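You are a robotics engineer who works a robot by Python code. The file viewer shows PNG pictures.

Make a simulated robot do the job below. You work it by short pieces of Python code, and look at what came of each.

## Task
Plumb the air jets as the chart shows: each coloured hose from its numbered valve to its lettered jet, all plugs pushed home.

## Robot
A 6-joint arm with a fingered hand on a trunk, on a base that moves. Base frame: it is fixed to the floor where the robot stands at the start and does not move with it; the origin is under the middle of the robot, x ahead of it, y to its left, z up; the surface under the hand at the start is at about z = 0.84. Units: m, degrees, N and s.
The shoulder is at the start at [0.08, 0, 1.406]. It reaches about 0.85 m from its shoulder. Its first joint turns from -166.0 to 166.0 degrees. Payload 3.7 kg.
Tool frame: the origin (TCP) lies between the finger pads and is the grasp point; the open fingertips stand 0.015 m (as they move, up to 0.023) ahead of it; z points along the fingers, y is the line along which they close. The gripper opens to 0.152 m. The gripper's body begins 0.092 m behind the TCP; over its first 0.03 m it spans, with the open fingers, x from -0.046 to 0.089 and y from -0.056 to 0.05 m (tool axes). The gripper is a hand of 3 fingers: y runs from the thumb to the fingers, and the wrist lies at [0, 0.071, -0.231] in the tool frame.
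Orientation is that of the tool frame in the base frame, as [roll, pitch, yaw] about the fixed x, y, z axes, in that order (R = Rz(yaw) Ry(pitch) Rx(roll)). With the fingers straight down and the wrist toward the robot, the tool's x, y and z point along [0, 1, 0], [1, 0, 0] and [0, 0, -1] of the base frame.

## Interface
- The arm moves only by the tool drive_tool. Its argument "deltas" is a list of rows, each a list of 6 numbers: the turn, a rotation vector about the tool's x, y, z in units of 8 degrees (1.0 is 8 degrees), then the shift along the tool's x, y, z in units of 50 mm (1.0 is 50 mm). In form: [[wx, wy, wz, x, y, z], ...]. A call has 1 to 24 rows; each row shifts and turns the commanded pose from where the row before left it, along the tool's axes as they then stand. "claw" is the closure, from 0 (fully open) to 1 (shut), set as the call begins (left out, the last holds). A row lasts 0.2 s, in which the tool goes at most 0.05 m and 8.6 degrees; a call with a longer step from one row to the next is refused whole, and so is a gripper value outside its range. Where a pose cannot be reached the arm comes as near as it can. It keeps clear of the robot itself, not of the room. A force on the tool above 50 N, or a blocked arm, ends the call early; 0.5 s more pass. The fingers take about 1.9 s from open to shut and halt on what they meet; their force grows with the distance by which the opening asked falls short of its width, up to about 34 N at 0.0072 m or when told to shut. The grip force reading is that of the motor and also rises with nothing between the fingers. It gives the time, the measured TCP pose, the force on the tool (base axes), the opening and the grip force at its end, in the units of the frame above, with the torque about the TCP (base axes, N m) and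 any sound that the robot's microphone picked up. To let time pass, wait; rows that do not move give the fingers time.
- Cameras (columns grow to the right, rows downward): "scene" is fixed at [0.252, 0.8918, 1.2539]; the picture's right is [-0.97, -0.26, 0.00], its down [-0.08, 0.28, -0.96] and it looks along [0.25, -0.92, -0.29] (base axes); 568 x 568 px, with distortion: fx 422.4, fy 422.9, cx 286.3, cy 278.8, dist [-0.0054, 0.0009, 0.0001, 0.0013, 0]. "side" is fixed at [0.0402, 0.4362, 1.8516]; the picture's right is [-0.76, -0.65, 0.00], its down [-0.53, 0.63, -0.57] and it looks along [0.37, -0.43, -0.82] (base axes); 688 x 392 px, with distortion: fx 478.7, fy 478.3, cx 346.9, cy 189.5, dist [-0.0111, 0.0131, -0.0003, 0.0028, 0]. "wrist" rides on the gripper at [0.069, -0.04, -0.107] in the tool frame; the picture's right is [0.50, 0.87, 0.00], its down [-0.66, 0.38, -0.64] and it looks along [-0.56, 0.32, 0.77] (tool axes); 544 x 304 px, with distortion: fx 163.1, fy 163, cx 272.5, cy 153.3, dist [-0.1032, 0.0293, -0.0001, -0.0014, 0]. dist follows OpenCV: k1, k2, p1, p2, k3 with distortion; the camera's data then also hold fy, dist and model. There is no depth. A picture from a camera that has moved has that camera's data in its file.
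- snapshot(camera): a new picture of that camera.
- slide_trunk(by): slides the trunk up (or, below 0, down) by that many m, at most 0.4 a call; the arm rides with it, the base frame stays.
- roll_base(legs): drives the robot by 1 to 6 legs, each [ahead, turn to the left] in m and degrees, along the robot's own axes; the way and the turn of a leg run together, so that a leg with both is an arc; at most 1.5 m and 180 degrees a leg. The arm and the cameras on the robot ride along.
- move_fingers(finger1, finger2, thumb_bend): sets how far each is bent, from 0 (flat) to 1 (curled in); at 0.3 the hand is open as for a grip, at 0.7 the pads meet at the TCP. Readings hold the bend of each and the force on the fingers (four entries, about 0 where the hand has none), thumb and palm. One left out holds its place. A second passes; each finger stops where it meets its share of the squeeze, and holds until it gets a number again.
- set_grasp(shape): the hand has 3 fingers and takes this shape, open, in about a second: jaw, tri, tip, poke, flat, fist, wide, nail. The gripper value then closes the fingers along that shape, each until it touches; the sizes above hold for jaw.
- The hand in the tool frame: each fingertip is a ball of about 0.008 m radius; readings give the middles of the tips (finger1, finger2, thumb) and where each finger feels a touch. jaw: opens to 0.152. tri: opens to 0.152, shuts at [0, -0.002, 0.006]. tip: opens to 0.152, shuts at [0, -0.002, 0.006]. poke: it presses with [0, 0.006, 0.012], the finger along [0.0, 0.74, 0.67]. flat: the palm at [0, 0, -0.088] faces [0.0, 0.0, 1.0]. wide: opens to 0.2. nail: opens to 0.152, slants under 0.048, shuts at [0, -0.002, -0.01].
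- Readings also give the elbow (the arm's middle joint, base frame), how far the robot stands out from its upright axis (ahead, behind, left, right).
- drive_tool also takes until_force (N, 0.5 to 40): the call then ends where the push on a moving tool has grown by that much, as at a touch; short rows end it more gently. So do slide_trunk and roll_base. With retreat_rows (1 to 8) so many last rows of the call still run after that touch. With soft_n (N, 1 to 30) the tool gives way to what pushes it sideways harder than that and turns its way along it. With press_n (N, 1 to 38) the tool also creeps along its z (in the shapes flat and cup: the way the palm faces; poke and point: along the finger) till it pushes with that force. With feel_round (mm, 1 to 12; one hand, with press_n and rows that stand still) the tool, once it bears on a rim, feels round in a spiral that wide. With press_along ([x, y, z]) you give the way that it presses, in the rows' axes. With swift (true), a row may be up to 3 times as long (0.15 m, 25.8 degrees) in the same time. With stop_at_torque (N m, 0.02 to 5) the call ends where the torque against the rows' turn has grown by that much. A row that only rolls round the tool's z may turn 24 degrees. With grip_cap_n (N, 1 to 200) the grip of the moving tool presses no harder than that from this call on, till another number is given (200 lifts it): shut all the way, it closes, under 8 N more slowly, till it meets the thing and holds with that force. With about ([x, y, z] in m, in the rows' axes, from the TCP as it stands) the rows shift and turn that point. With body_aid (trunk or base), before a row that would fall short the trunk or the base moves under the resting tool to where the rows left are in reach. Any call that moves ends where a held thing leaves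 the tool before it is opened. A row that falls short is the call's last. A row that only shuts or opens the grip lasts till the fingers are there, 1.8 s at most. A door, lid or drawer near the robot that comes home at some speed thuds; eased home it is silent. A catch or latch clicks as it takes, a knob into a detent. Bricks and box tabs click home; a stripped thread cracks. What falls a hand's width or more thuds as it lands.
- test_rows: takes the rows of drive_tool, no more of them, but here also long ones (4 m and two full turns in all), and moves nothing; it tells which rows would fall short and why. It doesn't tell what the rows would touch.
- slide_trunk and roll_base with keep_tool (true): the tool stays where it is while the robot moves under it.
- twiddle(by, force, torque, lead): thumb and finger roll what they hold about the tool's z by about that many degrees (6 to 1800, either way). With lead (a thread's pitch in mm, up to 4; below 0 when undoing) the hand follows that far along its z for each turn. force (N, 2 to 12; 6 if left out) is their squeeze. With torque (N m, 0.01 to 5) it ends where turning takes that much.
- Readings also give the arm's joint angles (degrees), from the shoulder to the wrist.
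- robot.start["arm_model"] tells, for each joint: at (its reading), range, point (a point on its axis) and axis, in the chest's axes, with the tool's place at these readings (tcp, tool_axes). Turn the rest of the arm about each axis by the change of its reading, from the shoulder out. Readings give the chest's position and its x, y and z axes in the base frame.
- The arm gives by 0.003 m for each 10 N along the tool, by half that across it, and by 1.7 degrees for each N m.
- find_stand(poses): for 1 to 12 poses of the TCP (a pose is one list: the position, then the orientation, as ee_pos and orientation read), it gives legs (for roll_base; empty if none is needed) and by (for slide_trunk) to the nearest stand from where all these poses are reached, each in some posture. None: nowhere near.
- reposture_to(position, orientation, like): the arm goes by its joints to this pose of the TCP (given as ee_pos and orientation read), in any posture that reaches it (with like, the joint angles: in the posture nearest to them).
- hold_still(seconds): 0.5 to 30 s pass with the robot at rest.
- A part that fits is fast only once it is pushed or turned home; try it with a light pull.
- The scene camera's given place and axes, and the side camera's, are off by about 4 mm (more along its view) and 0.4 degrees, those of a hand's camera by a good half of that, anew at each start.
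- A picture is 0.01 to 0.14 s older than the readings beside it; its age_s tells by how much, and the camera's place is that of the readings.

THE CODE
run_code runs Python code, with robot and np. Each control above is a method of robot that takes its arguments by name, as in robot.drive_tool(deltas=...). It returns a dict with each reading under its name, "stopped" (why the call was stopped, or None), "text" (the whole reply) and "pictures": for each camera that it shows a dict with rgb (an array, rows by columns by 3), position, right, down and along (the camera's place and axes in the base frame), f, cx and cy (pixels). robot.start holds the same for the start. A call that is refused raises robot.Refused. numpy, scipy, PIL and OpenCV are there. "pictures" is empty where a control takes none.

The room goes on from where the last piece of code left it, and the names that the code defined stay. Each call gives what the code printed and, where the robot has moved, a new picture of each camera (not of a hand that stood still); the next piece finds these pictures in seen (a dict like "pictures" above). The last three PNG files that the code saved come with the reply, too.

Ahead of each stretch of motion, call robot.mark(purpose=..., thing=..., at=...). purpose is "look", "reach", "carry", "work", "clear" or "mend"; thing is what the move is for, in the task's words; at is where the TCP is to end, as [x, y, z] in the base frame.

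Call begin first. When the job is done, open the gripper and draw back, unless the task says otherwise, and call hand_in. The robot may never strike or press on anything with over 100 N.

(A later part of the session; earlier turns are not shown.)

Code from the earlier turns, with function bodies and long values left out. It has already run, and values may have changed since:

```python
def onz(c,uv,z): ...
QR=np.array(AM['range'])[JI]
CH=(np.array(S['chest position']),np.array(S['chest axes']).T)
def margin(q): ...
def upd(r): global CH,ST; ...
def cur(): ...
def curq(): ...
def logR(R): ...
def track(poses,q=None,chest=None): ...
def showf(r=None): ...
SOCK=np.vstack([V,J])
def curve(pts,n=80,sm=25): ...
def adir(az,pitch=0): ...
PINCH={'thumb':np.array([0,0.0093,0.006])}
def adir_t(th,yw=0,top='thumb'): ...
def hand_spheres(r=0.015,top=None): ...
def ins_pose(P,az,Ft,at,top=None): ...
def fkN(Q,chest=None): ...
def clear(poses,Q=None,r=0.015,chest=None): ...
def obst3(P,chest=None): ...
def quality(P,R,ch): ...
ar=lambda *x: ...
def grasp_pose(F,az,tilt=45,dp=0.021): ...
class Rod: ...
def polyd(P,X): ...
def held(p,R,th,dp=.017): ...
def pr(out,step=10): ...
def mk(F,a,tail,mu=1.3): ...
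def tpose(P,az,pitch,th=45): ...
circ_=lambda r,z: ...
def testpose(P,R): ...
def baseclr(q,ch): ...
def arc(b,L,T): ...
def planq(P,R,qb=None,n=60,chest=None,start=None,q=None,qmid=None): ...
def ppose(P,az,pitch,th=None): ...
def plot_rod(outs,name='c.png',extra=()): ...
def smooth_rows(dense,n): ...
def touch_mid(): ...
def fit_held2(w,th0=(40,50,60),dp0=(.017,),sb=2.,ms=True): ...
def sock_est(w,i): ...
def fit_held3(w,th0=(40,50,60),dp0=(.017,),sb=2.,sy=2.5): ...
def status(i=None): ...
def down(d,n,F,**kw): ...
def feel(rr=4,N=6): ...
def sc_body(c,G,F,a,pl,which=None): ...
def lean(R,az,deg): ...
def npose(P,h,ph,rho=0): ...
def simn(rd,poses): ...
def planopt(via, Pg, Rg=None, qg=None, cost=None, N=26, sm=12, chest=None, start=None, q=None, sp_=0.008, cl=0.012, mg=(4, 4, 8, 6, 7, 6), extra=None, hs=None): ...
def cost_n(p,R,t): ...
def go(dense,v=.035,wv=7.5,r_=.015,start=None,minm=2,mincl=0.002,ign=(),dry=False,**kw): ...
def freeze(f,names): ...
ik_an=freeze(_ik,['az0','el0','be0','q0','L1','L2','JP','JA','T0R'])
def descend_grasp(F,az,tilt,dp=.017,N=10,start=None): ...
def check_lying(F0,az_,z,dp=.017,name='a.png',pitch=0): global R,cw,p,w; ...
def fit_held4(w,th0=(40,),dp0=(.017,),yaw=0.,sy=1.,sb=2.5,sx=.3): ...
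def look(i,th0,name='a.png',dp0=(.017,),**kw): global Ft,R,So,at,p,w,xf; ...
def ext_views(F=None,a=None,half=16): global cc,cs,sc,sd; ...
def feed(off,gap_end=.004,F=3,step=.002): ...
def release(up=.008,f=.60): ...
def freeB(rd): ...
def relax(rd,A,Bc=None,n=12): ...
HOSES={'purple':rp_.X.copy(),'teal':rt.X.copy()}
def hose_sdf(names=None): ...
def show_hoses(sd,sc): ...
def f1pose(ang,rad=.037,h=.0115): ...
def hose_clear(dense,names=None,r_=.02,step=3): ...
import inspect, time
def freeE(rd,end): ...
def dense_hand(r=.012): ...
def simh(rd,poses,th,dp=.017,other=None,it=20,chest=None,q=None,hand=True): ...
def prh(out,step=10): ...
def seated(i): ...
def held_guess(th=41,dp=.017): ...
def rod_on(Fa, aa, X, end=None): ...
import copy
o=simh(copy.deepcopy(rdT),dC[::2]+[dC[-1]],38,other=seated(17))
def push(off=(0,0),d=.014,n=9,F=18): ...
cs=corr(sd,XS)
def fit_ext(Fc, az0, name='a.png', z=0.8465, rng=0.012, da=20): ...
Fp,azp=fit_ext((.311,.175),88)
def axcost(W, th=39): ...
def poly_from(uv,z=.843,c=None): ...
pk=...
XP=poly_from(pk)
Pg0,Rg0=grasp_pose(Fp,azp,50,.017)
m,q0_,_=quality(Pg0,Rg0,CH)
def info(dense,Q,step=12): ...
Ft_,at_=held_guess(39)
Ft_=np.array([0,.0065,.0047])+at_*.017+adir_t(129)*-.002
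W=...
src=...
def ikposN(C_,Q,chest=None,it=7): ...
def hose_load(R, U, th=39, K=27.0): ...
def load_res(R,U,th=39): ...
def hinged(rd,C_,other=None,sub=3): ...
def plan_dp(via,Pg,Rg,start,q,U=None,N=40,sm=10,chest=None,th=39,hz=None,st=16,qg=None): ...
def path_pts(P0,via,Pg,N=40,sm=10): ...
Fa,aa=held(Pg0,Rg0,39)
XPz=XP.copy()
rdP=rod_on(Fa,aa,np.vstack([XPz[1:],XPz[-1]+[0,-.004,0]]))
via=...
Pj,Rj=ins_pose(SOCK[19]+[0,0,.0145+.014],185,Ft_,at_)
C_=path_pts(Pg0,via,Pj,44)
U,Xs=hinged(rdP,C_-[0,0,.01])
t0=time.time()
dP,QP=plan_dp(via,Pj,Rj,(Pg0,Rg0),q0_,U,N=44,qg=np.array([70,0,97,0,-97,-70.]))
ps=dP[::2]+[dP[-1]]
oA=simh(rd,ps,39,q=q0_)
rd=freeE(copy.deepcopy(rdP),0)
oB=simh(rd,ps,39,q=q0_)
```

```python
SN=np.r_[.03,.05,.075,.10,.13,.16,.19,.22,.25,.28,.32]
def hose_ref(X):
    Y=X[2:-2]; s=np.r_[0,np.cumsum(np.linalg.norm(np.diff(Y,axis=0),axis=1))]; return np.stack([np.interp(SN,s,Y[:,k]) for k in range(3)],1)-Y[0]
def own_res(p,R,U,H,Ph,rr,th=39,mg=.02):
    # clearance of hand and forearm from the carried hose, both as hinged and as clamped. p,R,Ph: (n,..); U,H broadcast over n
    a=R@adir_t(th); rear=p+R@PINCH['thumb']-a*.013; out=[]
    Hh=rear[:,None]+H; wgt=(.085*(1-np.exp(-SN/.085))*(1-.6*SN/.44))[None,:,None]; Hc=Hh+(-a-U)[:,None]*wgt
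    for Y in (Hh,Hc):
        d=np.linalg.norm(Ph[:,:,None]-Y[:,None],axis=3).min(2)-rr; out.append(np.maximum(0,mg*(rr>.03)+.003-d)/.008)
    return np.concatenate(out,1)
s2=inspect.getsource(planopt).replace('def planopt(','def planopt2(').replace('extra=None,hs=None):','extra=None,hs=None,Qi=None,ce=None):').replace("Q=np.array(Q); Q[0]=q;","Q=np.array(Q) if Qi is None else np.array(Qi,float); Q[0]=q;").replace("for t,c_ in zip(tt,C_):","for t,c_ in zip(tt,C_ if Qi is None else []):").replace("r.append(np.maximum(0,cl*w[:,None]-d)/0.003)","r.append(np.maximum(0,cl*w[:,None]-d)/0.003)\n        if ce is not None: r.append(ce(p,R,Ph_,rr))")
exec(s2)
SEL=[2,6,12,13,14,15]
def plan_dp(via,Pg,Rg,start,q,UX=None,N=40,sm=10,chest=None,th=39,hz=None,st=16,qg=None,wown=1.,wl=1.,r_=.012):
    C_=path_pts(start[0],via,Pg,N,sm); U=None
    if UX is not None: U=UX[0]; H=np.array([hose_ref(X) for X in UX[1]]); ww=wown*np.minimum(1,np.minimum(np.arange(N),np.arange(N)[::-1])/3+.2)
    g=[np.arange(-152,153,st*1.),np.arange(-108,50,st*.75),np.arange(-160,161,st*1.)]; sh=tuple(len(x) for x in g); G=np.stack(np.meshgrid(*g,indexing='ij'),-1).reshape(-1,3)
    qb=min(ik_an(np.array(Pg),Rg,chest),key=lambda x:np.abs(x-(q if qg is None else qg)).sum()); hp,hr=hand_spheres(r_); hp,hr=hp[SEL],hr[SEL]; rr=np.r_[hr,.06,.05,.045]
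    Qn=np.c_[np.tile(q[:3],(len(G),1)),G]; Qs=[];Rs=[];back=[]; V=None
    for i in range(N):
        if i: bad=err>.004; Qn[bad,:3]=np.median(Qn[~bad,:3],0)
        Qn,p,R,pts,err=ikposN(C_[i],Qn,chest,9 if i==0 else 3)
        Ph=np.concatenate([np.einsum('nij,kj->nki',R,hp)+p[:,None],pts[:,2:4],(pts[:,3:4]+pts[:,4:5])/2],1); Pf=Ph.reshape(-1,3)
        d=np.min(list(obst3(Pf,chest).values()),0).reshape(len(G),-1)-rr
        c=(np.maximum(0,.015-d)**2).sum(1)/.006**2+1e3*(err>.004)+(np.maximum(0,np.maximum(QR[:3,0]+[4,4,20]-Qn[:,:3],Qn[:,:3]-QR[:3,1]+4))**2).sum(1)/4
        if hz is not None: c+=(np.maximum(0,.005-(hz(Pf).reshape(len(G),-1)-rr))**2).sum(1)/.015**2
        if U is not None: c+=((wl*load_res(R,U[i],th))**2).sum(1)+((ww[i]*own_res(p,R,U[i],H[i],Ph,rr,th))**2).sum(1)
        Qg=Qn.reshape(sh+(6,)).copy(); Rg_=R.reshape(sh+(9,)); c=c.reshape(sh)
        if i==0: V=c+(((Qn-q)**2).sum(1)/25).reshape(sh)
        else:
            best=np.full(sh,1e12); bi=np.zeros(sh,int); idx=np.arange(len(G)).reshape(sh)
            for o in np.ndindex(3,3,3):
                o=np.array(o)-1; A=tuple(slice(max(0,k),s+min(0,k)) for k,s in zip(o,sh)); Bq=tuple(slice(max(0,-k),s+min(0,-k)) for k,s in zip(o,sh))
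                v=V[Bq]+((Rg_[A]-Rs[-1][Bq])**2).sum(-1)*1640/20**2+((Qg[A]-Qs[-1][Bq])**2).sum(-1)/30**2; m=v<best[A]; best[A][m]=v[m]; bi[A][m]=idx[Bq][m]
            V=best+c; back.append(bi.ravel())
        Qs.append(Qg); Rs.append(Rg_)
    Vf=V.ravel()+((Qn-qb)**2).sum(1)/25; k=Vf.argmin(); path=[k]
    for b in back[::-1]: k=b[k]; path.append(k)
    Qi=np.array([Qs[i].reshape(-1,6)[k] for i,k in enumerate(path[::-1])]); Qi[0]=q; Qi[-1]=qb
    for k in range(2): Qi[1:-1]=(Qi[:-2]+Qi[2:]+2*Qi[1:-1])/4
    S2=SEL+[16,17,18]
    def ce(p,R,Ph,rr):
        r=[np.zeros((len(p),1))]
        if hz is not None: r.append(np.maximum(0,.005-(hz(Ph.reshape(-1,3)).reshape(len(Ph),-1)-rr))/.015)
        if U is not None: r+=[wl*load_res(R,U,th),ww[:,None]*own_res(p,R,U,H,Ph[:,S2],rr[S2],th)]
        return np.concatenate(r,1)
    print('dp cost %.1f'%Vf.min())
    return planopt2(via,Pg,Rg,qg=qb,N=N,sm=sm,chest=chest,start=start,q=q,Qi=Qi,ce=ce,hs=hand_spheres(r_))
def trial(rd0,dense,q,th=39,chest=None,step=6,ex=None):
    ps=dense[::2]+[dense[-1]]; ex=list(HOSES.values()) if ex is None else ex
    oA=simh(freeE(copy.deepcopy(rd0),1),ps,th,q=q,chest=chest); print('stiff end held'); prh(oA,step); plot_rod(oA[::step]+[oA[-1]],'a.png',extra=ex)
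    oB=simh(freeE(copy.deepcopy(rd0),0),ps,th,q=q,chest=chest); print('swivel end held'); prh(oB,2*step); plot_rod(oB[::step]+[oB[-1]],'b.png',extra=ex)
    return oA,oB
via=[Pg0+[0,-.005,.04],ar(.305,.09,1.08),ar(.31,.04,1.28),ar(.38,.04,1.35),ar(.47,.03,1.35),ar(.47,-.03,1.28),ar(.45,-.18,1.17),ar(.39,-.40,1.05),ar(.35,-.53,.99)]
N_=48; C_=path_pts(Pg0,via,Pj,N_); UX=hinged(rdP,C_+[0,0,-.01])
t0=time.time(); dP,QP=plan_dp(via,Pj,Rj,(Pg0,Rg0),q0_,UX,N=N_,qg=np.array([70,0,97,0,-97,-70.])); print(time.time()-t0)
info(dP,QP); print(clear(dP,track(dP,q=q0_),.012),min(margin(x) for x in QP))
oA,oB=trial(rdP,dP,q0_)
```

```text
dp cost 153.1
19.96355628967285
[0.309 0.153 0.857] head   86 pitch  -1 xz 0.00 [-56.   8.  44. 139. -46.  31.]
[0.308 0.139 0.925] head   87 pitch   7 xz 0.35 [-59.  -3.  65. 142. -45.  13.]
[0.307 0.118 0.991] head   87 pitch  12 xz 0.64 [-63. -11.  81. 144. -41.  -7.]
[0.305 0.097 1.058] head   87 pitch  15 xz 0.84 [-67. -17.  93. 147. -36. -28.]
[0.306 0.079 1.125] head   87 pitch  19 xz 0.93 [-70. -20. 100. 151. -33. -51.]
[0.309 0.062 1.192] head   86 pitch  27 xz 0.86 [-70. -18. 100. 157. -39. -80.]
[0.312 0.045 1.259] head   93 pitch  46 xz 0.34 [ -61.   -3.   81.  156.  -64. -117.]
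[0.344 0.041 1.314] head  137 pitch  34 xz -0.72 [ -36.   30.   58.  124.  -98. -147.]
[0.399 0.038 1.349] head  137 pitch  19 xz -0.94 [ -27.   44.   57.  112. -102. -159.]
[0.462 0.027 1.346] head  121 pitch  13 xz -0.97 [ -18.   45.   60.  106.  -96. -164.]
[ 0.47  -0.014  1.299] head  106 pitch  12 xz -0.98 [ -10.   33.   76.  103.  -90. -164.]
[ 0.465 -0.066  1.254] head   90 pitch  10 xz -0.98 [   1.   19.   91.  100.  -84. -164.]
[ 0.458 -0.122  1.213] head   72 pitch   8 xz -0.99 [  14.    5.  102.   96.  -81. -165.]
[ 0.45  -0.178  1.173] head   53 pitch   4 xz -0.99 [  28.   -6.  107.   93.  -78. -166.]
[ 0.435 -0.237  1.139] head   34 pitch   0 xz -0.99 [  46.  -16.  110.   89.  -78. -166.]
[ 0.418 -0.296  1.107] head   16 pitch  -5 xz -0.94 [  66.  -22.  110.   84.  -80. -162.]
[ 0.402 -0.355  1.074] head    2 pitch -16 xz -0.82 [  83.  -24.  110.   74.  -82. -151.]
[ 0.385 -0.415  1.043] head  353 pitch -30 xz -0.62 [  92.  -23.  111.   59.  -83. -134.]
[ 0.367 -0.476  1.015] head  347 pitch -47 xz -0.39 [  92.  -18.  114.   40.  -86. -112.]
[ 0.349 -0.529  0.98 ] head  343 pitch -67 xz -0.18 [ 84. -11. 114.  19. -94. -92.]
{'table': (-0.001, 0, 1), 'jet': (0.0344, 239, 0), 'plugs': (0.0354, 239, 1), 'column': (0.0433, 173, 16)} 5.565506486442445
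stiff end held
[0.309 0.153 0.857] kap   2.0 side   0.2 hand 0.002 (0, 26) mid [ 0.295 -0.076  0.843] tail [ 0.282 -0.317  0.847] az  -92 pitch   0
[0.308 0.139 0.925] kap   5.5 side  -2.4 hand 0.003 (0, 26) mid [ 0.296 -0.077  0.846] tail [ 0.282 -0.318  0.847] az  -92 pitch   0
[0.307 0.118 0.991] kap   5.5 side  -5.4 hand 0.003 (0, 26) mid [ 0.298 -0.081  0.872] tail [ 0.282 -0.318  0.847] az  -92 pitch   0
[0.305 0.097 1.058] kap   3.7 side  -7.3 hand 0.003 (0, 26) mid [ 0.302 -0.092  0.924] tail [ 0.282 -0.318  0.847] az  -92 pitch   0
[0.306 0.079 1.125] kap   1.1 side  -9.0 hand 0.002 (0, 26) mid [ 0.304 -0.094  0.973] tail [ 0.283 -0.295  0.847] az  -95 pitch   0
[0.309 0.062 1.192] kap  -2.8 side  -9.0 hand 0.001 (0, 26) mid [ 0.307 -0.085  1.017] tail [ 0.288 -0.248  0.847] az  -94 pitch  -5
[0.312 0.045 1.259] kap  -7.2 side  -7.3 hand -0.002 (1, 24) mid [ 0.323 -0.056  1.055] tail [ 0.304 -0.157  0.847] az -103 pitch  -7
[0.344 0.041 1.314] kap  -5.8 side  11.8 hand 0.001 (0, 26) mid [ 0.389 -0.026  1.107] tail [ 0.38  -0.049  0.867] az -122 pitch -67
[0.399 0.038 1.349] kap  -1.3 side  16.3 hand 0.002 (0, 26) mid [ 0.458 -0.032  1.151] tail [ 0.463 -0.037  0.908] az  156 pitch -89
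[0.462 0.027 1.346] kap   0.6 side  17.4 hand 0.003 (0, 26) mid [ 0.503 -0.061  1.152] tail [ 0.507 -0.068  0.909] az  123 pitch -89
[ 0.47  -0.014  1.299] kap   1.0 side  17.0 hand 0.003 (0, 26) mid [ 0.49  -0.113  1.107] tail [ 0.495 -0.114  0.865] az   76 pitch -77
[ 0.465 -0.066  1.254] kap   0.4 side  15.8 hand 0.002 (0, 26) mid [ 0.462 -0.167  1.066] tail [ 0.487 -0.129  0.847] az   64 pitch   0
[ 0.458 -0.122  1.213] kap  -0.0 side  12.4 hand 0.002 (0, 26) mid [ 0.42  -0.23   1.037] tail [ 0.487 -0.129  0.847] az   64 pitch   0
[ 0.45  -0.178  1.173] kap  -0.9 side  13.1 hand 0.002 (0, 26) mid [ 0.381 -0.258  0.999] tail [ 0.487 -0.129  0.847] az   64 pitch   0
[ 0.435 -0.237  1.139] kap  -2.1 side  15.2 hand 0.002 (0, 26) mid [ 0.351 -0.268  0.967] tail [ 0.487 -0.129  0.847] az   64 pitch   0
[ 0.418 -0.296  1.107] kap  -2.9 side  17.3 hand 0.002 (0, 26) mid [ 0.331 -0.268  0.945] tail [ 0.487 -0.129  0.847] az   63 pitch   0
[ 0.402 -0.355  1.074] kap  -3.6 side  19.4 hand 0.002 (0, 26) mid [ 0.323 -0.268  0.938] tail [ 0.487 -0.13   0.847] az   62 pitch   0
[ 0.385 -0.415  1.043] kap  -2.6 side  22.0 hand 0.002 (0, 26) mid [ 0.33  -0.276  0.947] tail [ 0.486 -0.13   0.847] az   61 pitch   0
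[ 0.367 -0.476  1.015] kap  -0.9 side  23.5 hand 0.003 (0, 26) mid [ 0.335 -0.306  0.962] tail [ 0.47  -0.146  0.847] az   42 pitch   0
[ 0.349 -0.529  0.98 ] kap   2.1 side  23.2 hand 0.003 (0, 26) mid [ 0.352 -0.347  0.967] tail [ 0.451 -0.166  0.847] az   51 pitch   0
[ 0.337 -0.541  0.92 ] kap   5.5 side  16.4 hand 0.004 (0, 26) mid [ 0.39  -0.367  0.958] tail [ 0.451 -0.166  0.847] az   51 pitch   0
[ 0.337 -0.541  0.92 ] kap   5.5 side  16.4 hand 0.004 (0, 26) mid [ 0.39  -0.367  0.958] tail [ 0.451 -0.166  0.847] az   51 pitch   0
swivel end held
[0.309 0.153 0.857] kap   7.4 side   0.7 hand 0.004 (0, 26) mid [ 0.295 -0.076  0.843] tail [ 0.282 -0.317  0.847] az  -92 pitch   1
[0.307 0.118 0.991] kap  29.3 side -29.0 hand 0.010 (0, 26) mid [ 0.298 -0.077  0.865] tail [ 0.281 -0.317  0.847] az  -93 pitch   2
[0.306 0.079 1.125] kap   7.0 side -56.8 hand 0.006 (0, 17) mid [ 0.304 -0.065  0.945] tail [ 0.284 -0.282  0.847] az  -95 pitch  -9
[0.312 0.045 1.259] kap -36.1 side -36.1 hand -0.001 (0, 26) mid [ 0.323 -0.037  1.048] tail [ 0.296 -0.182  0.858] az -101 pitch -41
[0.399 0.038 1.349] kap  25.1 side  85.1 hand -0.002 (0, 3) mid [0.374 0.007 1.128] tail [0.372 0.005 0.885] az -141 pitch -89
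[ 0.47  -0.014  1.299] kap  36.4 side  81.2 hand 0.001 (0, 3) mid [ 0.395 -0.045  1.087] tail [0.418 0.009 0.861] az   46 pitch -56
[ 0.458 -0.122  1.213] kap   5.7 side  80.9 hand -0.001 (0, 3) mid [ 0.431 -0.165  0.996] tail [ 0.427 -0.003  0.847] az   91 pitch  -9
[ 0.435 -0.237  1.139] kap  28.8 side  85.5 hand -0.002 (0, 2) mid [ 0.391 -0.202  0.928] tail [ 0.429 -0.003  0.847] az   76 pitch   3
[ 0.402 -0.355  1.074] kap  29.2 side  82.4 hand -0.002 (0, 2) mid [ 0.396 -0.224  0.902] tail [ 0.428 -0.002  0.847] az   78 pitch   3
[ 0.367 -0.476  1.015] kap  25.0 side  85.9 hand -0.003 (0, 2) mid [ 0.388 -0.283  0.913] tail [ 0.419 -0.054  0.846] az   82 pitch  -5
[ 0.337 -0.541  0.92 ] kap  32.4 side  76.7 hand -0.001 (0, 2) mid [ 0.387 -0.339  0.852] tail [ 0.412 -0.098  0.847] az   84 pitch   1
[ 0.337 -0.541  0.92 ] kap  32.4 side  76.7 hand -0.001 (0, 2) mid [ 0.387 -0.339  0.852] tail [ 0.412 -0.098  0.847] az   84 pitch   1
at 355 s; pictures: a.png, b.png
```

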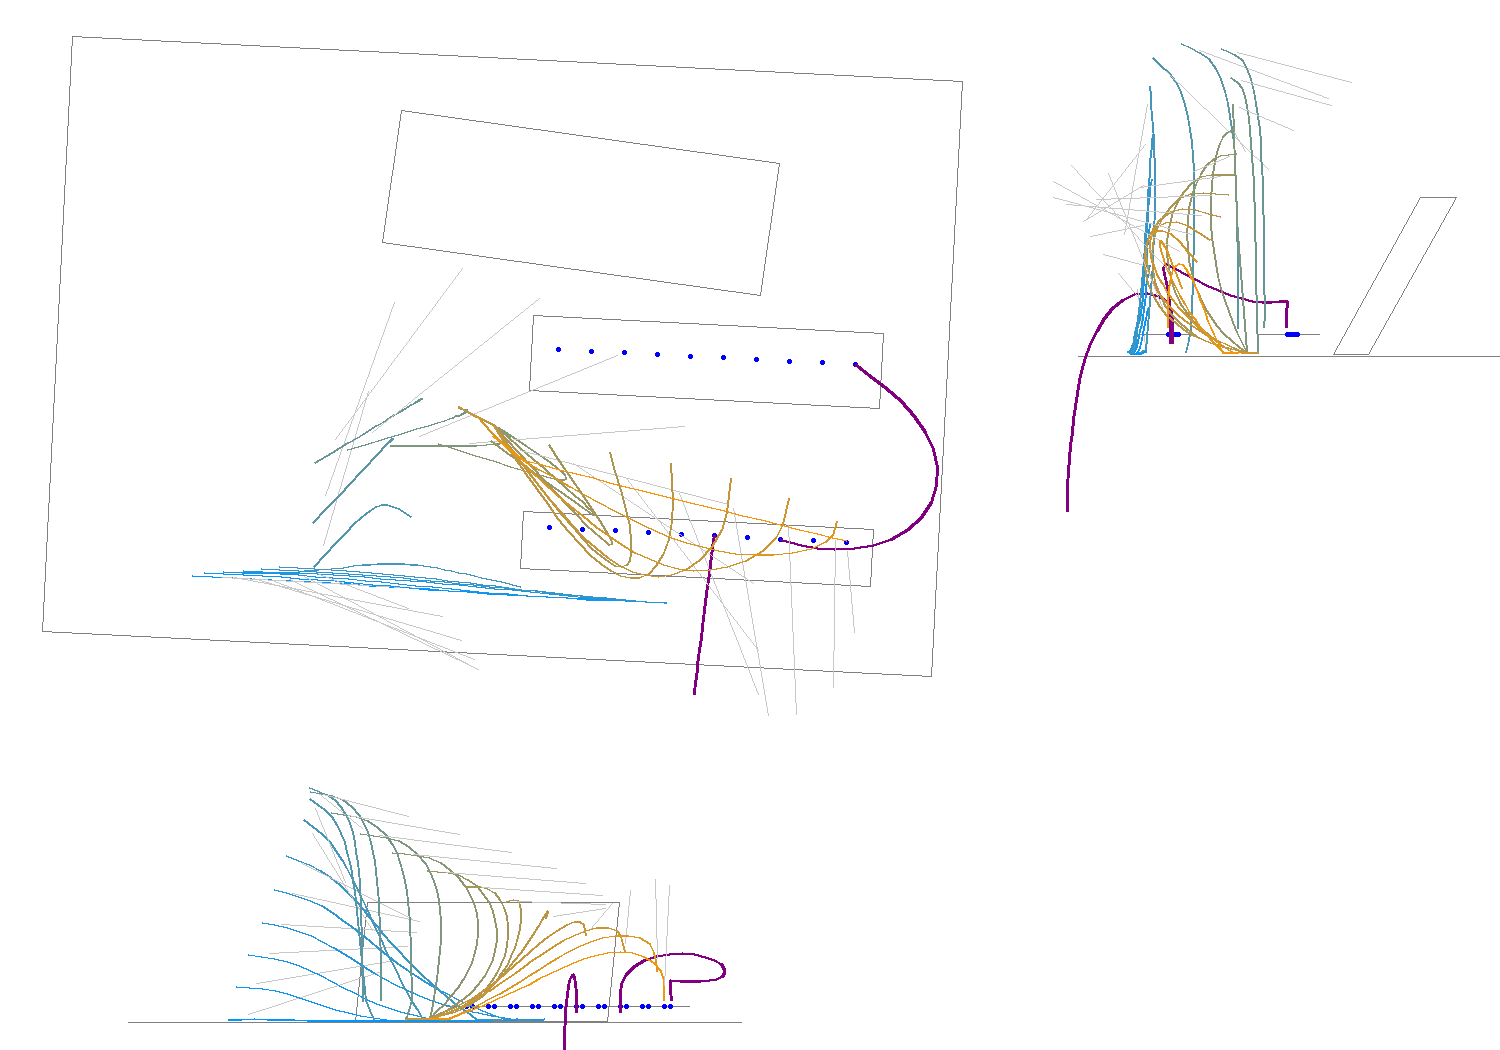

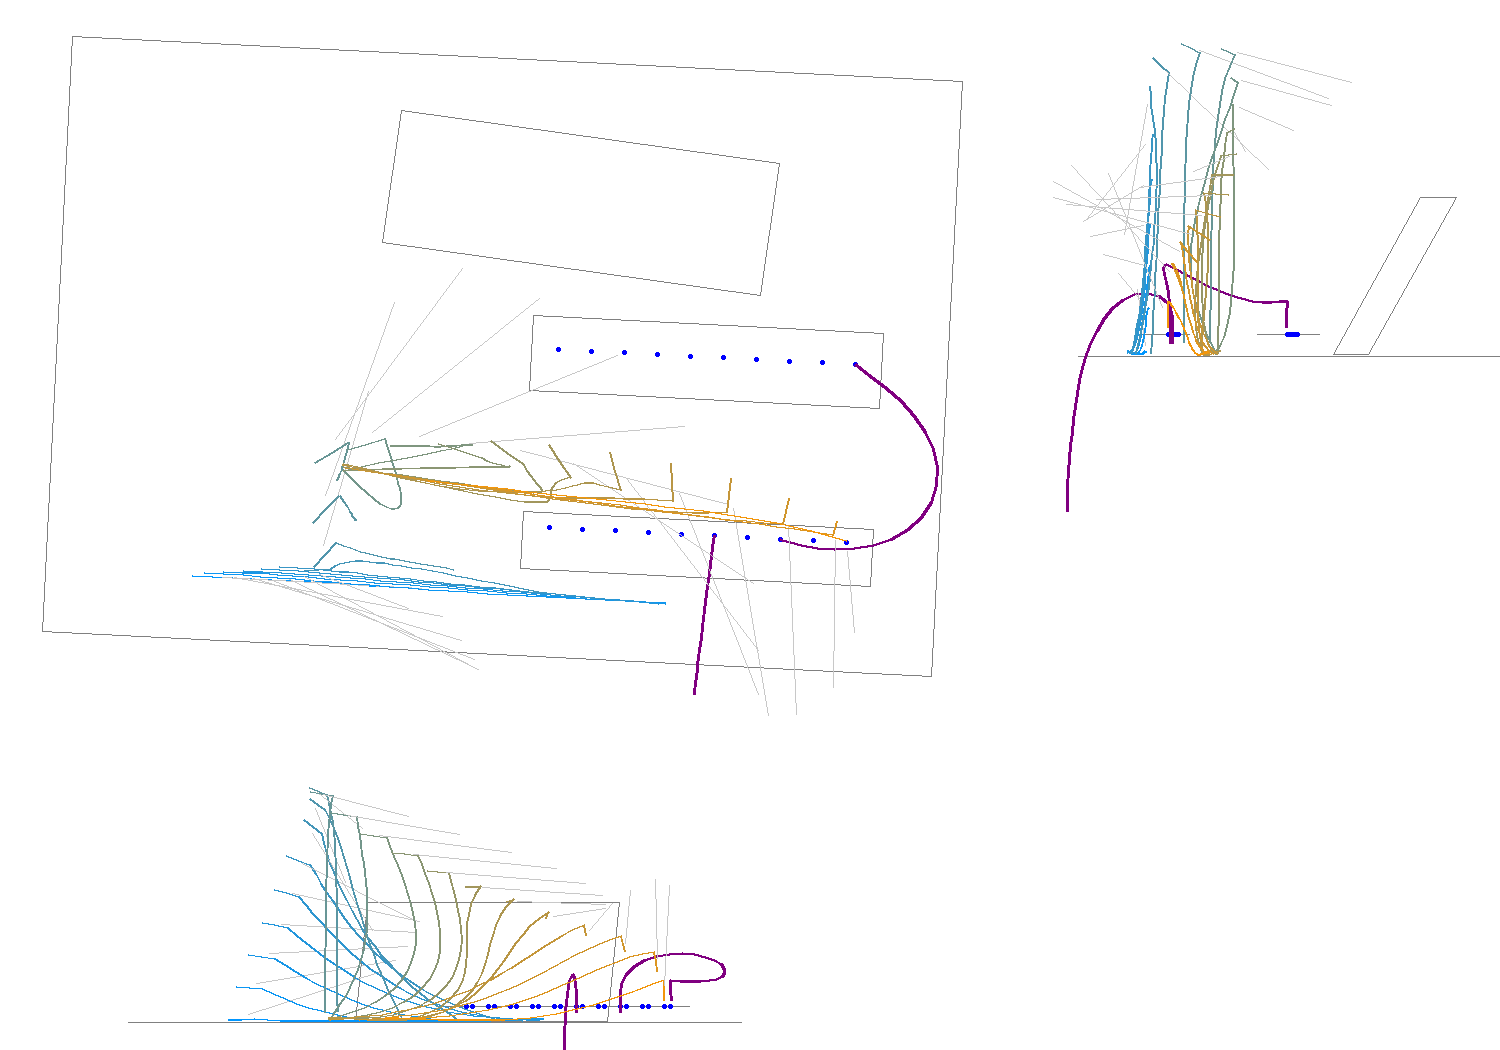

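```python
hzf=hose_sdf()
def rotsum(d): return sum(np.degrees(np.linalg.norm(logR(a[1].T@b[1]))) for a,b in zip(d[:-1],d[1:]))
res_={}
for ln in (-15,5,25):
    Pj,Rj=ins_pose(SOCK[19]+[0,0,.0145+.014],ln,Ft_,at_); m,qj,_=quality(Pj,Rj,CH); print('lean',ln,m,qj,hose_clear([(Pj,Rj)]))
    if qj is None: continue
    via=[Pg0+[0,-.005,.04],ar(.305,.09,1.08),ar(.33,.02,1.28),ar(.42,-.0,1.35),ar(.52,-.03,1.34),ar(.52,-.10,1.27),ar(.48,-.24,1.16),ar(.42,-.42,1.04),ar(.375,-.53,.98)]
    C_=path_pts(Pg0,via,Pj,N_); UX=hinged(rdP,C_+[0,0,-.01])
    d_,Q_=plan_dp(via,Pj,Rj,(Pg0,Rg0),q0_,UX,N=N_,qg=qj,hz=hzf); res_[ln]=(d_,Q_); print('turn',rotsum(d_),'margin',min(margin(x) for x in Q_)); info(d_,Q_,16)
```

```text
lean -15 20.172296480262162 [ 45.2135  17.0933  77.5123   0.4718 -93.7206 151.8277] [(0.01, 13), (0.01, 13)]
dp cost 34.6
turn 331.946692958896 margin 12.34975032869977
[0.309 0.153 0.857] head   86 pitch  -1 xz 0.00 [-56.   8.  44. 139. -46.  31.]
[0.308 0.133 0.946] head   87 pitch  18 xz 0.16 [-54.  -1.  58. 146. -61.  20.]
[0.306 0.105 1.033] head   89 pitch  34 xz 0.30 [-53.  -8.  70. 150. -71.  11.]
[0.31  0.076 1.12 ] head   94 pitch  45 xz 0.40 [-51. -12.  83. 152. -76.   5.]
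[0.321 0.046 1.206] head  100 pitch  53 xz 0.46 [-47. -15.  96. 151. -76.   2.]
[0.341 0.018 1.287] head  107 pitch  57 xz 0.50 [-42. -15. 108. 150. -74.   1.]
[0.411 0.002 1.342] head  109 pitch  58 xz 0.52 [-32.  -6. 110. 147. -72.   3.]
[ 0.496 -0.023  1.342] head  103 pitch  54 xz 0.58 [-21.   2. 102. 143. -74.   3.]
[ 0.52  -0.077  1.293] head   95 pitch  47 xz 0.68 [ -9.  -1.  97. 137. -82.   0.]
[ 0.507 -0.146  1.234] head   84 pitch  38 xz 0.79 [  6.  -9.  99. 128. -90.   0.]
[ 0.487 -0.216  1.179] head   68 pitch  26 xz 0.89 [ 27. -17. 104. 117. -95.   5.]
[ 0.464 -0.288  1.128] head   48 pitch  11 xz 0.94 [ 50. -26. 114. 102. -97.  16.]
[ 0.439 -0.362  1.079] head   28 pitch  -8 xz 0.83 [ 61. -31. 128.  82. -89.  41.]
[ 0.413 -0.436  1.032] head   14 pitch -30 xz 0.49 [ 56. -22. 134.  55. -84.  85.]
[ 0.383 -0.511  0.99 ] head    2 pitch -57 xz 0.11 [ 49.  -2. 120.  25. -95. 126.]
lean 5 19.376238973069718 [ 41.055   13.3712  82.9743   0.6961 -95.6238 136.0245] [(-0.001, 6), (-0.001, 6)]
dp cost 36.6
turn 320.6082523781817 margin 11.770984088909103
[0.309 0.153 0.857] head   86 pitch  -1 xz 0.00 [-56.   8.  44. 139. -46.  31.]
[0.308 0.133 0.946] head   87 pitch  18 xz 0.16 [-54.  -1.  58. 146. -61.  20.]
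[0.306 0.105 1.033] head   89 pitch  34 xz 0.30 [-53.  -8.  70. 150. -71.  11.]
[0.31  0.076 1.12 ] head   93 pitch  45 xz 0.39 [-51. -12.  82. 152. -76.   5.]
[0.321 0.046 1.206] head   99 pitch  53 xz 0.45 [-48. -15.  96. 152. -76.   1.]
[0.341 0.018 1.287] head  107 pitch  58 xz 0.48 [-43. -15. 108. 151. -74.   0.]
[0.411 0.002 1.341] head  109 pitch  59 xz 0.50 [-33.  -6. 109. 149. -72.   1.]
[ 0.496 -0.023  1.342] head  103 pitch  56 xz 0.55 [-22.   2. 100. 146. -75.   0.]
[ 0.52  -0.077  1.293] head   95 pitch  50 xz 0.64 [-11.  -0.  95. 140. -83.  -3.]
[ 0.507 -0.145  1.234] head   84 pitch  42 xz 0.74 [  4.  -8.  95. 133. -90.  -4.]
[ 0.487 -0.216  1.179] head   68 pitch  32 xz 0.84 [ 23. -16.  99. 122. -95.  -1.]
[ 0.464 -0.288  1.128] head   48 pitch  18 xz 0.91 [ 48. -25. 107. 109. -97.  10.]
[ 0.44  -0.361  1.079] head   27 pitch   0 xz 0.84 [ 65. -31. 121.  90. -92.  33.]
[ 0.414 -0.435  1.032] head   16 pitch -23 xz 0.55 [ 64. -23. 130.  65. -86.  73.]
[ 0.383 -0.511  0.99 ] head    8 pitch -52 xz 0.15 [ 54.  -4. 122.  34. -95. 114.]
lean 25 17.337593804471524 [ 37.7025   8.5568  89.5976   0.8768 -97.6624 119.425 ] [(-0.009, 6), (-0.009, 6)]
dp cost 42.6
turn 318.26860325683043 margin 9.972181039024491
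[0.309 0.153 0.857] head   86 pitch  -1 xz 0.00 [-56.   8.  44. 139. -46.  31.]
[0.308 0.133 0.946] head   87 pitch  19 xz 0.13 [-53.  -1.  57. 145. -62.  22.]
[0.306 0.105 1.033] head   89 pitch  34 xz 0.25 [-52.  -7.  69. 150. -73.  15.]
[0.31  0.076 1.12 ] head   93 pitch  47 xz 0.34 [-50. -11.  81. 152. -78.  10.]
[0.321 0.046 1.206] head  100 pitch  55 xz 0.40 [-47. -14.  94. 153. -79.   7.]
[0.341 0.018 1.287] head  109 pitch  61 xz 0.42 [-42. -13. 105. 154. -78.   5.]
[0.411 0.002 1.341] head  114 pitch  64 xz 0.43 [-33.  -4. 105. 154. -76.   5.]
[ 0.496 -0.023  1.342] head  109 pitch  62 xz 0.45 [-24.   4.  95. 153. -79.   2.]
[ 0.52  -0.077  1.293] head  100 pitch  59 xz 0.51 [-14.   2.  88. 149. -88.  -3.]
[ 0.507 -0.145  1.234] head   88 pitch  54 xz 0.59 [ -2.  -5.  86. 144. -95.  -7.]
[ 0.487 -0.216  1.179] head   70 pitch  46 xz 0.67 [ 16. -13.  87. 136. -99.  -5.]
[ 0.464 -0.288  1.128] head   46 pitch  35 xz 0.75 [ 40. -22.  94. 125. -97.   5.]
[ 0.44  -0.361  1.079] head   21 pitch  16 xz 0.73 [ 65. -31. 108. 108. -90.  27.]
[ 0.414 -0.435  1.032] head    8 pitch  -9 xz 0.51 [ 72. -28. 123.  80. -80.  66.]
[ 0.383 -0.51   0.99 ] head    3 pitch -41 xz 0.19 [ 62. -10. 123.  43. -87. 110.]
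at 355 s; pictures: none, as the robot has not moved
```

```python
Pj,Rj=ins_pose(SOCK[19]+[0,0,.0145+.014],-10,Ft_,at_); m,qj,_=quality(Pj,Rj,CH)
viaP=[Pg0+[0,-.005,.04],ar(.305,.09,1.08),ar(.33,.02,1.27),ar(.42,.0,1.345),ar(.51,-.03,1.335),ar(.52,-.10,1.27),ar(.50,-.24,1.16),ar(.45,-.42,1.04),ar(.385,-.53,.98)]
C_=path_pts(Pg0,viaP,Pj,N_); UX=hinged(rdP,C_+[0,0,-.01])
dP,QP=plan_dp(viaP,Pj,Rj,(Pg0,Rg0),q0_,UX,N=N_,qg=qj,hz=hzf); print(rotsum(dP),clear(dP,track(dP,q=q0_),.012))
oA,oB=trial(rdP,dP,q0_)
```

```text
dp cost 31.5
326.3028635534679 {'table': (-0.001, 0, 1), 'jet': (0.0344, 239, 0), 'plugs': (0.0353, 239, 5), 'column': (0.012, 178, 16)}
stiff end held
[0.309 0.153 0.857] kap   2.0 side   0.2 hand 0.002 (0, 26) mid [ 0.295 -0.076  0.843] tail [ 0.282 -0.317  0.847] az  -92 pitch   0
[0.308 0.14  0.924] kap   4.3 side  -0.7 hand 0.003 (0, 26) mid [ 0.295 -0.077  0.845] tail [ 0.282 -0.318  0.847] az  -92 pitch   0
[0.307 0.119 0.989] kap   3.2 side  -1.4 hand 0.003 (0, 26) mid [ 0.297 -0.078  0.867] tail [ 0.282 -0.318  0.847] az  -92 pitch   0
[0.306 0.098 1.053] kap   1.7 side  -1.7 hand 0.002 (0, 26) mid [ 0.301 -0.081  0.906] tail [ 0.282 -0.313  0.847] az  -93 pitch   0
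[0.31  0.076 1.117] kap   1.2 side  -2.4 hand 0.002 (0, 26) mid [ 0.308 -0.078  0.944] tail [ 0.283 -0.295  0.847] az  -95 pitch   0
[0.318 0.053 1.181] kap   0.3 side  -3.2 hand 0.002 (0, 26) mid [ 0.317 -0.078  0.99 ] tail [ 0.287 -0.267  0.847] az  -96 pitch  -2
[0.327 0.03  1.244] kap  -0.0 side  -4.7 hand 0.002 (0, 26) mid [ 0.327 -0.07   1.035] tail [ 0.291 -0.213  0.849] az  -97 pitch -13
[0.36  0.013 1.295] kap   0.9 side  -6.5 hand 0.002 (0, 26) mid [ 0.37  -0.044  1.072] tail [ 0.337 -0.108  0.85 ] az -119 pitch -17
[0.413 0.001 1.337] kap   0.8 side  -7.6 hand 0.002 (0, 26) mid [ 0.432 -0.037  1.11 ] tail [ 0.43  -0.042  0.867] az -153 pitch -88
[ 0.474 -0.018  1.339] kap   0.2 side  -8.2 hand 0.002 (0, 26) mid [ 0.493 -0.06   1.114] tail [ 0.493 -0.063  0.871] az  155 pitch -89
[ 0.513 -0.052  1.315] kap  -0.2 side  -8.7 hand 0.002 (0, 26) mid [ 0.529 -0.102  1.092] tail [ 0.52  -0.089  0.858] az  117 pitch -39
[ 0.519 -0.102  1.269] kap  -0.2 side  -6.2 hand 0.002 (0, 26) mid [ 0.528 -0.175  1.055] tail [ 0.519 -0.094  0.847] az  108 pitch   1
[ 0.512 -0.155  1.227] kap   0.0 side  -6.4 hand 0.002 (0, 26) mid [ 0.509 -0.236  1.02 ] tail [ 0.519 -0.094  0.847] az  108 pitch   1
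[ 0.505 -0.208  1.185] kap   0.7 side  -9.1 hand 0.002 (0, 26) mid [ 0.486 -0.272  0.98 ] tail [ 0.519 -0.094  0.847] az  109 pitch   1
[ 0.494 -0.262  1.145] kap   1.9 side -13.5 hand 0.003 (0, 26) mid [ 0.46  -0.291  0.946] tail [ 0.519 -0.094  0.847] az  108 pitch   0
[ 0.479 -0.317  1.108] kap   3.1 side -19.3 hand 0.003 (0, 26) mid [ 0.435 -0.295  0.925] tail [ 0.519 -0.094  0.847] az  107 pitch   0
[ 0.463 -0.373  1.072] kap   3.3 side -23.4 hand 0.004 (0, 26) mid [ 0.402 -0.302  0.919] tail [ 0.516 -0.104  0.847] az   68 pitch   0
[ 0.445 -0.427  1.036] kap   4.2 side -23.9 hand 0.004 (0, 26) mid [ 0.369 -0.32   0.921] tail [ 0.498 -0.133  0.847] az   52 pitch   0
[ 0.414 -0.48   1.007] kap   4.3 side -23.7 hand 0.004 (0, 26) mid [ 0.344 -0.337  0.939] tail [ 0.475 -0.159  0.847] az   47 pitch   0
[ 0.383 -0.528  0.974] kap   1.4 side -23.4 hand 0.003 (0, 26) mid [ 0.358 -0.354  0.959] tail [ 0.464 -0.171  0.847] az   49 pitch   0
[ 0.357 -0.542  0.92 ] kap  -1.7 side -16.9 hand 0.002 (0, 26) mid [ 0.396 -0.369  0.959] tail [ 0.464 -0.171  0.847] az   49 pitch   0
[ 0.357 -0.542  0.92 ] kap  -1.7 side -16.9 hand 0.002 (0, 26) mid [ 0.396 -0.369  0.959] tail [ 0.464 -0.171  0.847] az   49 pitch   0
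swivel end held
[0.309 0.153 0.857] kap   7.4 side   0.7 hand 0.004 (0, 26) mid [ 0.295 -0.076  0.843] tail [ 0.282 -0.317  0.847] az  -92 pitch   1
[0.307 0.119 0.989] kap  15.6 side  -7.1 hand 0.006 (0, 26) mid [ 0.296 -0.076  0.865] tail [ 0.281 -0.317  0.847] az  -93 pitch   1
[0.31  0.076 1.117] kap  10.0 side -16.4 hand 0.005 (0, 26) mid [ 0.303 -0.067  0.935] tail [ 0.284 -0.288  0.847] az  -95 pitch  -8
[0.327 0.03  1.244] kap   2.5 side -27.9 hand 0.004 (0, 26) mid [ 0.32  -0.057  1.029] tail [ 0.29  -0.221  0.856] az -100 pitch -34
[0.413 0.001 1.337] kap   0.2 side -44.7 hand 0.006 (0, 26) mid [ 0.411 -0.013  1.106] tail [ 0.388 -0.038  0.865] az -132 pitch -80
[ 0.513 -0.052  1.315] kap   7.8 side -49.0 hand 0.008 (0, 26) mid [ 0.541 -0.068  1.086] tail [ 0.482 -0.024  0.861] az  143 pitch -56
[ 0.512 -0.155  1.227] kap   9.1 side -56.6 hand 0.007 (0, 17) mid [ 0.53  -0.188  1.001] tail [ 0.479 -0.036  0.847] az  108 pitch -11
[ 0.494 -0.262  1.145] kap  24.8 side -79.1 hand 0.001 (0, 15) mid [ 0.504 -0.248  0.924] tail [ 0.479 -0.036  0.847] az  100 pitch   1
[ 0.463 -0.373  1.072] kap -31.3 side -42.1 hand -0.003 (0, 12) mid [ 0.515 -0.252  0.913] tail [ 0.478 -0.036  0.847] az  102 pitch   2
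[ 0.414 -0.48   1.007] kap -39.0 side -64.3 hand -0.003 (0, 13) mid [ 0.447 -0.299  0.902] tail [ 0.476 -0.067  0.846] az   83 pitch  -3
[ 0.357 -0.542  0.92 ] kap -44.9 side -78.6 hand -0.002 (0, 14) mid [ 0.425 -0.347  0.867] tail [ 0.469 -0.11   0.847] az   80 pitch   0
[ 0.357 -0.542  0.92 ] kap -44.9 side -78.6 hand -0.002 (0, 14) mid [ 0.425 -0.347  0.867] tail [ 0.469 -0.11   0.847] az   80 pitch   0
at 355 s; pictures: a.png, b.png
```

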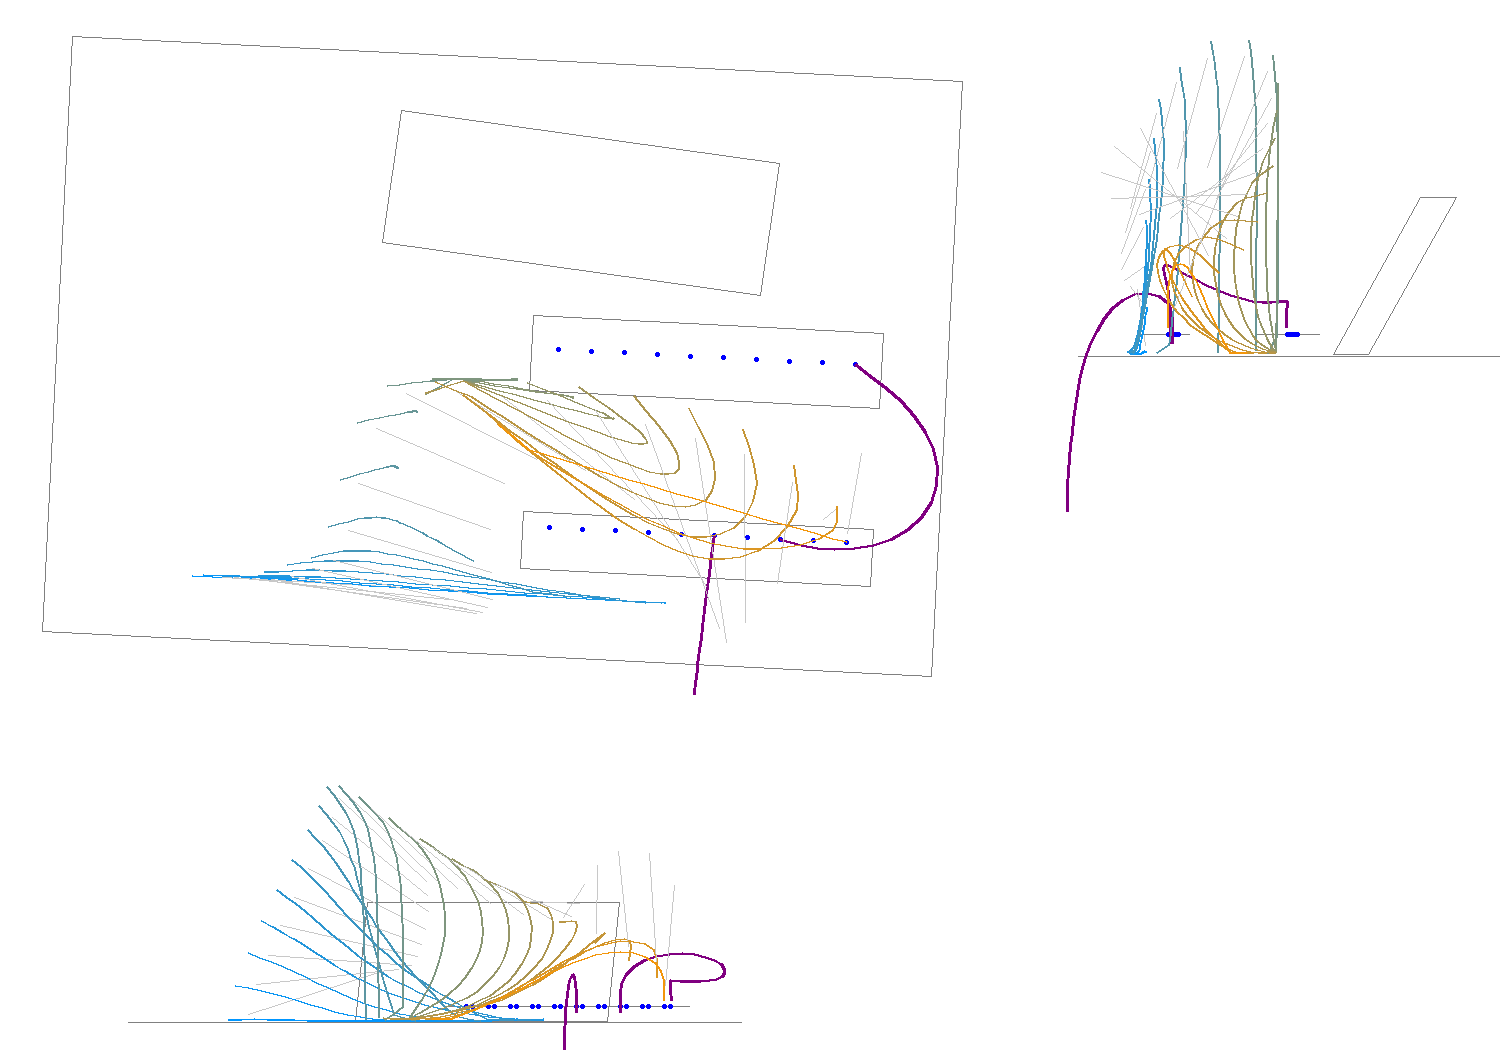

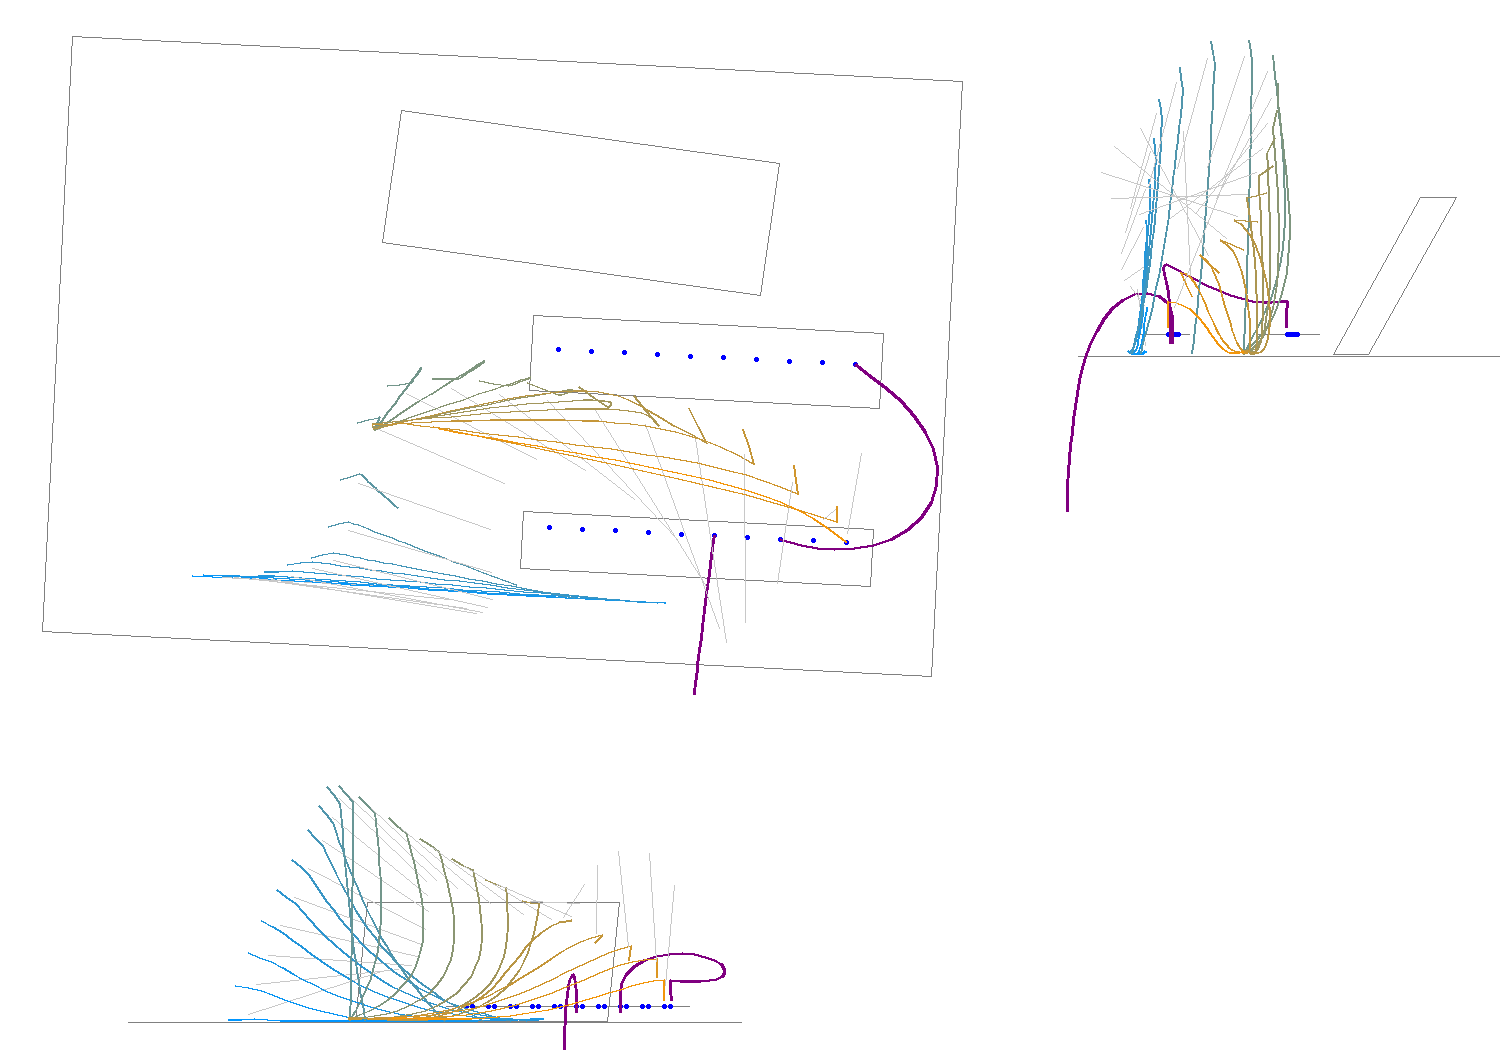

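```python
def reach(F,az,via,tilt=50,h=.028,N=30,v=.045,wv=8,r_=.03,name='',hz=None,dry=False,ign=('valve','jet','plugs'),chest=None):
    Pg,Rg=grasp_pose(F,az,tilt,.017); p,R=cur(); m,qg,_=quality(Pg,Rg,CH)
    d,Q=plan_dp(via,Pg+[0,0,h],Rg,(p,R),curq(),None,N=N,qg=qg,hz=hz,r_=r_)
    print('turn %.0f'%rotsum(d),'hoses',min(hose_clear(d,r_=r_,step=4)))
    if not dry: robot.mark(purpose='reach',thing=name,at=[float(x) for x in Pg])
    r=go(d,v,wv,r_=r_,ign=ign,dry=dry); return d,r
p,R=cur(); print(p)
viaR=[p+adir(72)*.012+[0,0,.03],p+adir(85)*.06+[0,0,.085],ar(.46,-.2,1.0),ar(.34,.08,.95),Pg0+[0,-.005,.06]]
d,r=reach(Fp,azp,viaR,hz=hzf,dry=True); info(d,[curq()],15)
```

```text
[ 0.5496 -0.541   0.8916]
dp cost 17.3
turn 93 hoses (0.001, 9)
rows 20 margin 7.0 step 14.0 q3min 58 {'table': (0.0201, 19, 1), 'valve': (0.0295, 0, 4), 'chart': (0.0242, 0, 13), 'plugs': (0.0093, 0, 4), 'column': (0.0407, 13, 16)} qend [-56.   3.  58. 131. -40.  41.]
[ 0.55  -0.541  0.892] head   64 pitch -87 xz 0.01 [ 24.  30.  51.   3. -81.  86.]
[ 0.554 -0.496  0.959] head   64 pitch -78 xz 0.02 [  23.   25.   76.   13. -100.   91.]
[ 0.535 -0.424  0.981] head   65 pitch -68 xz 0.04 [  21.   18.   94.   24. -107.   98.]
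[ 0.509 -0.345  0.988] head   67 pitch -57 xz 0.05 [  17.    9.  106.   35. -107.  105.]
[ 0.482 -0.267  0.994] head   70 pitch -46 xz 0.05 [  12.    2.  114.   45. -103.  111.]
[ 0.455 -0.189  0.997] head   73 pitch -35 xz 0.05 [  6.  -5. 118.  54. -93. 112.]
[ 0.423 -0.113  0.984] head   77 pitch -25 xz 0.03 [ -3. -11. 115.  62. -80. 108.]
[ 0.39  -0.038  0.971] head   80 pitch -14 xz 0.02 [-16. -14. 108.  73. -65.  99.]
[0.358 0.038 0.958] head   84 pitch  -5 xz 0.01 [-31. -12.  96.  89. -51.  85.]
[0.326 0.111 0.935] head   87 pitch   0 xz 0.00 [-47.  -6.  80. 110. -42.  65.]
at 355 s; pictures: scene, wrist, side
```

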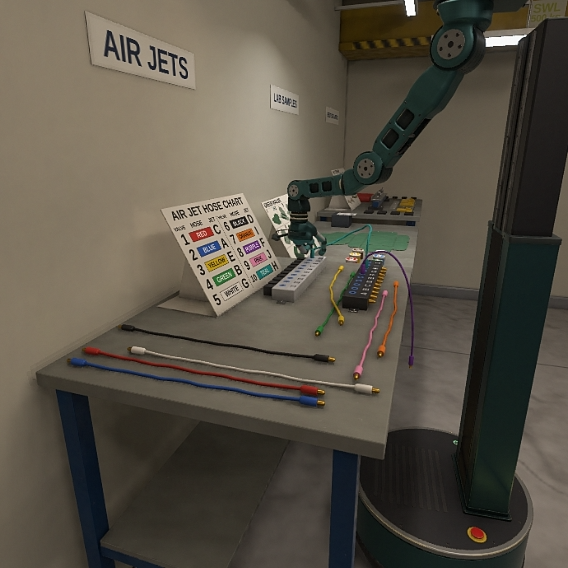

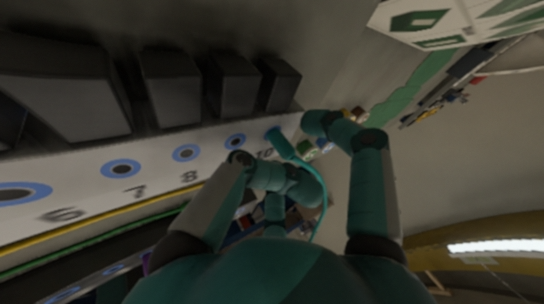

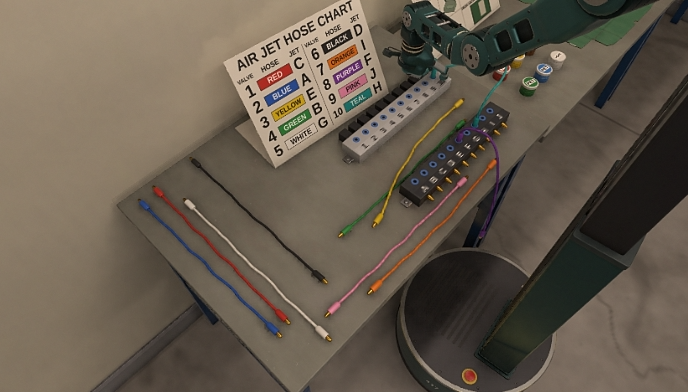

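```python
robot.mark(purpose='reach',thing='left plug of the pink hose',at=[float(x) for x in Pg0])
r=go(d,.045,8,r_=.03,ign=('valve',))
F,az=check_lying(Fp,azp,.8465,name='b.png')
r=upd(robot.move_fingers(finger1=.652,finger2=.652)); showf()
F2,az2=check_lying(F,az,.8465)
```

```text
rows 20 margin 7.0 step 14.0 q3min 58 {'table': (0.0201, 19, 1), 'valve': (0.0295, 0, 4), 'chart': (0.0242, 0, 13), 'plugs': (0.0093, 0, 4), 'column': (0.0407, 13, 16)} qend [-56.   3.  58. 131. -40.  41.]
t 359.6 stop None pos [0.3081, 0.1521, 0.8818] rpy [-130.2, 0.1, -3.2] F [0.3, -0.2, -0.3] w 0.0406 ff 0.1 q [-55.4, 3.3, 0.0, 57.4, 130.9, -40.4, 41.3] chest [0.0745, -0.2968, 1.4739]
plug [0.305  0.1711 0.8465] az 97.5 score 0.40 | hand az 86.7; tips behind front 25.4, side -0.6, above axis 20.2 mm
bend [0.65, 0.65, 1.0] forces [0.1, 0.0, 0.0, 0.1, 0.0, 0.0] tips [[0.0145, 0.0082, 0.0057], [-0.0146, 0.0092, 0.0063], [0.0007, 0.0301, -0.0397]] {}
plug [0.3052 0.1708 0.8465] az 99.3 score 0.35 | hand az 86.5; tips behind front 20.9, side -0.3, above axis 24.8 mm
at 361 s; pictures: scene, wrist, side, b.png, a.png
```

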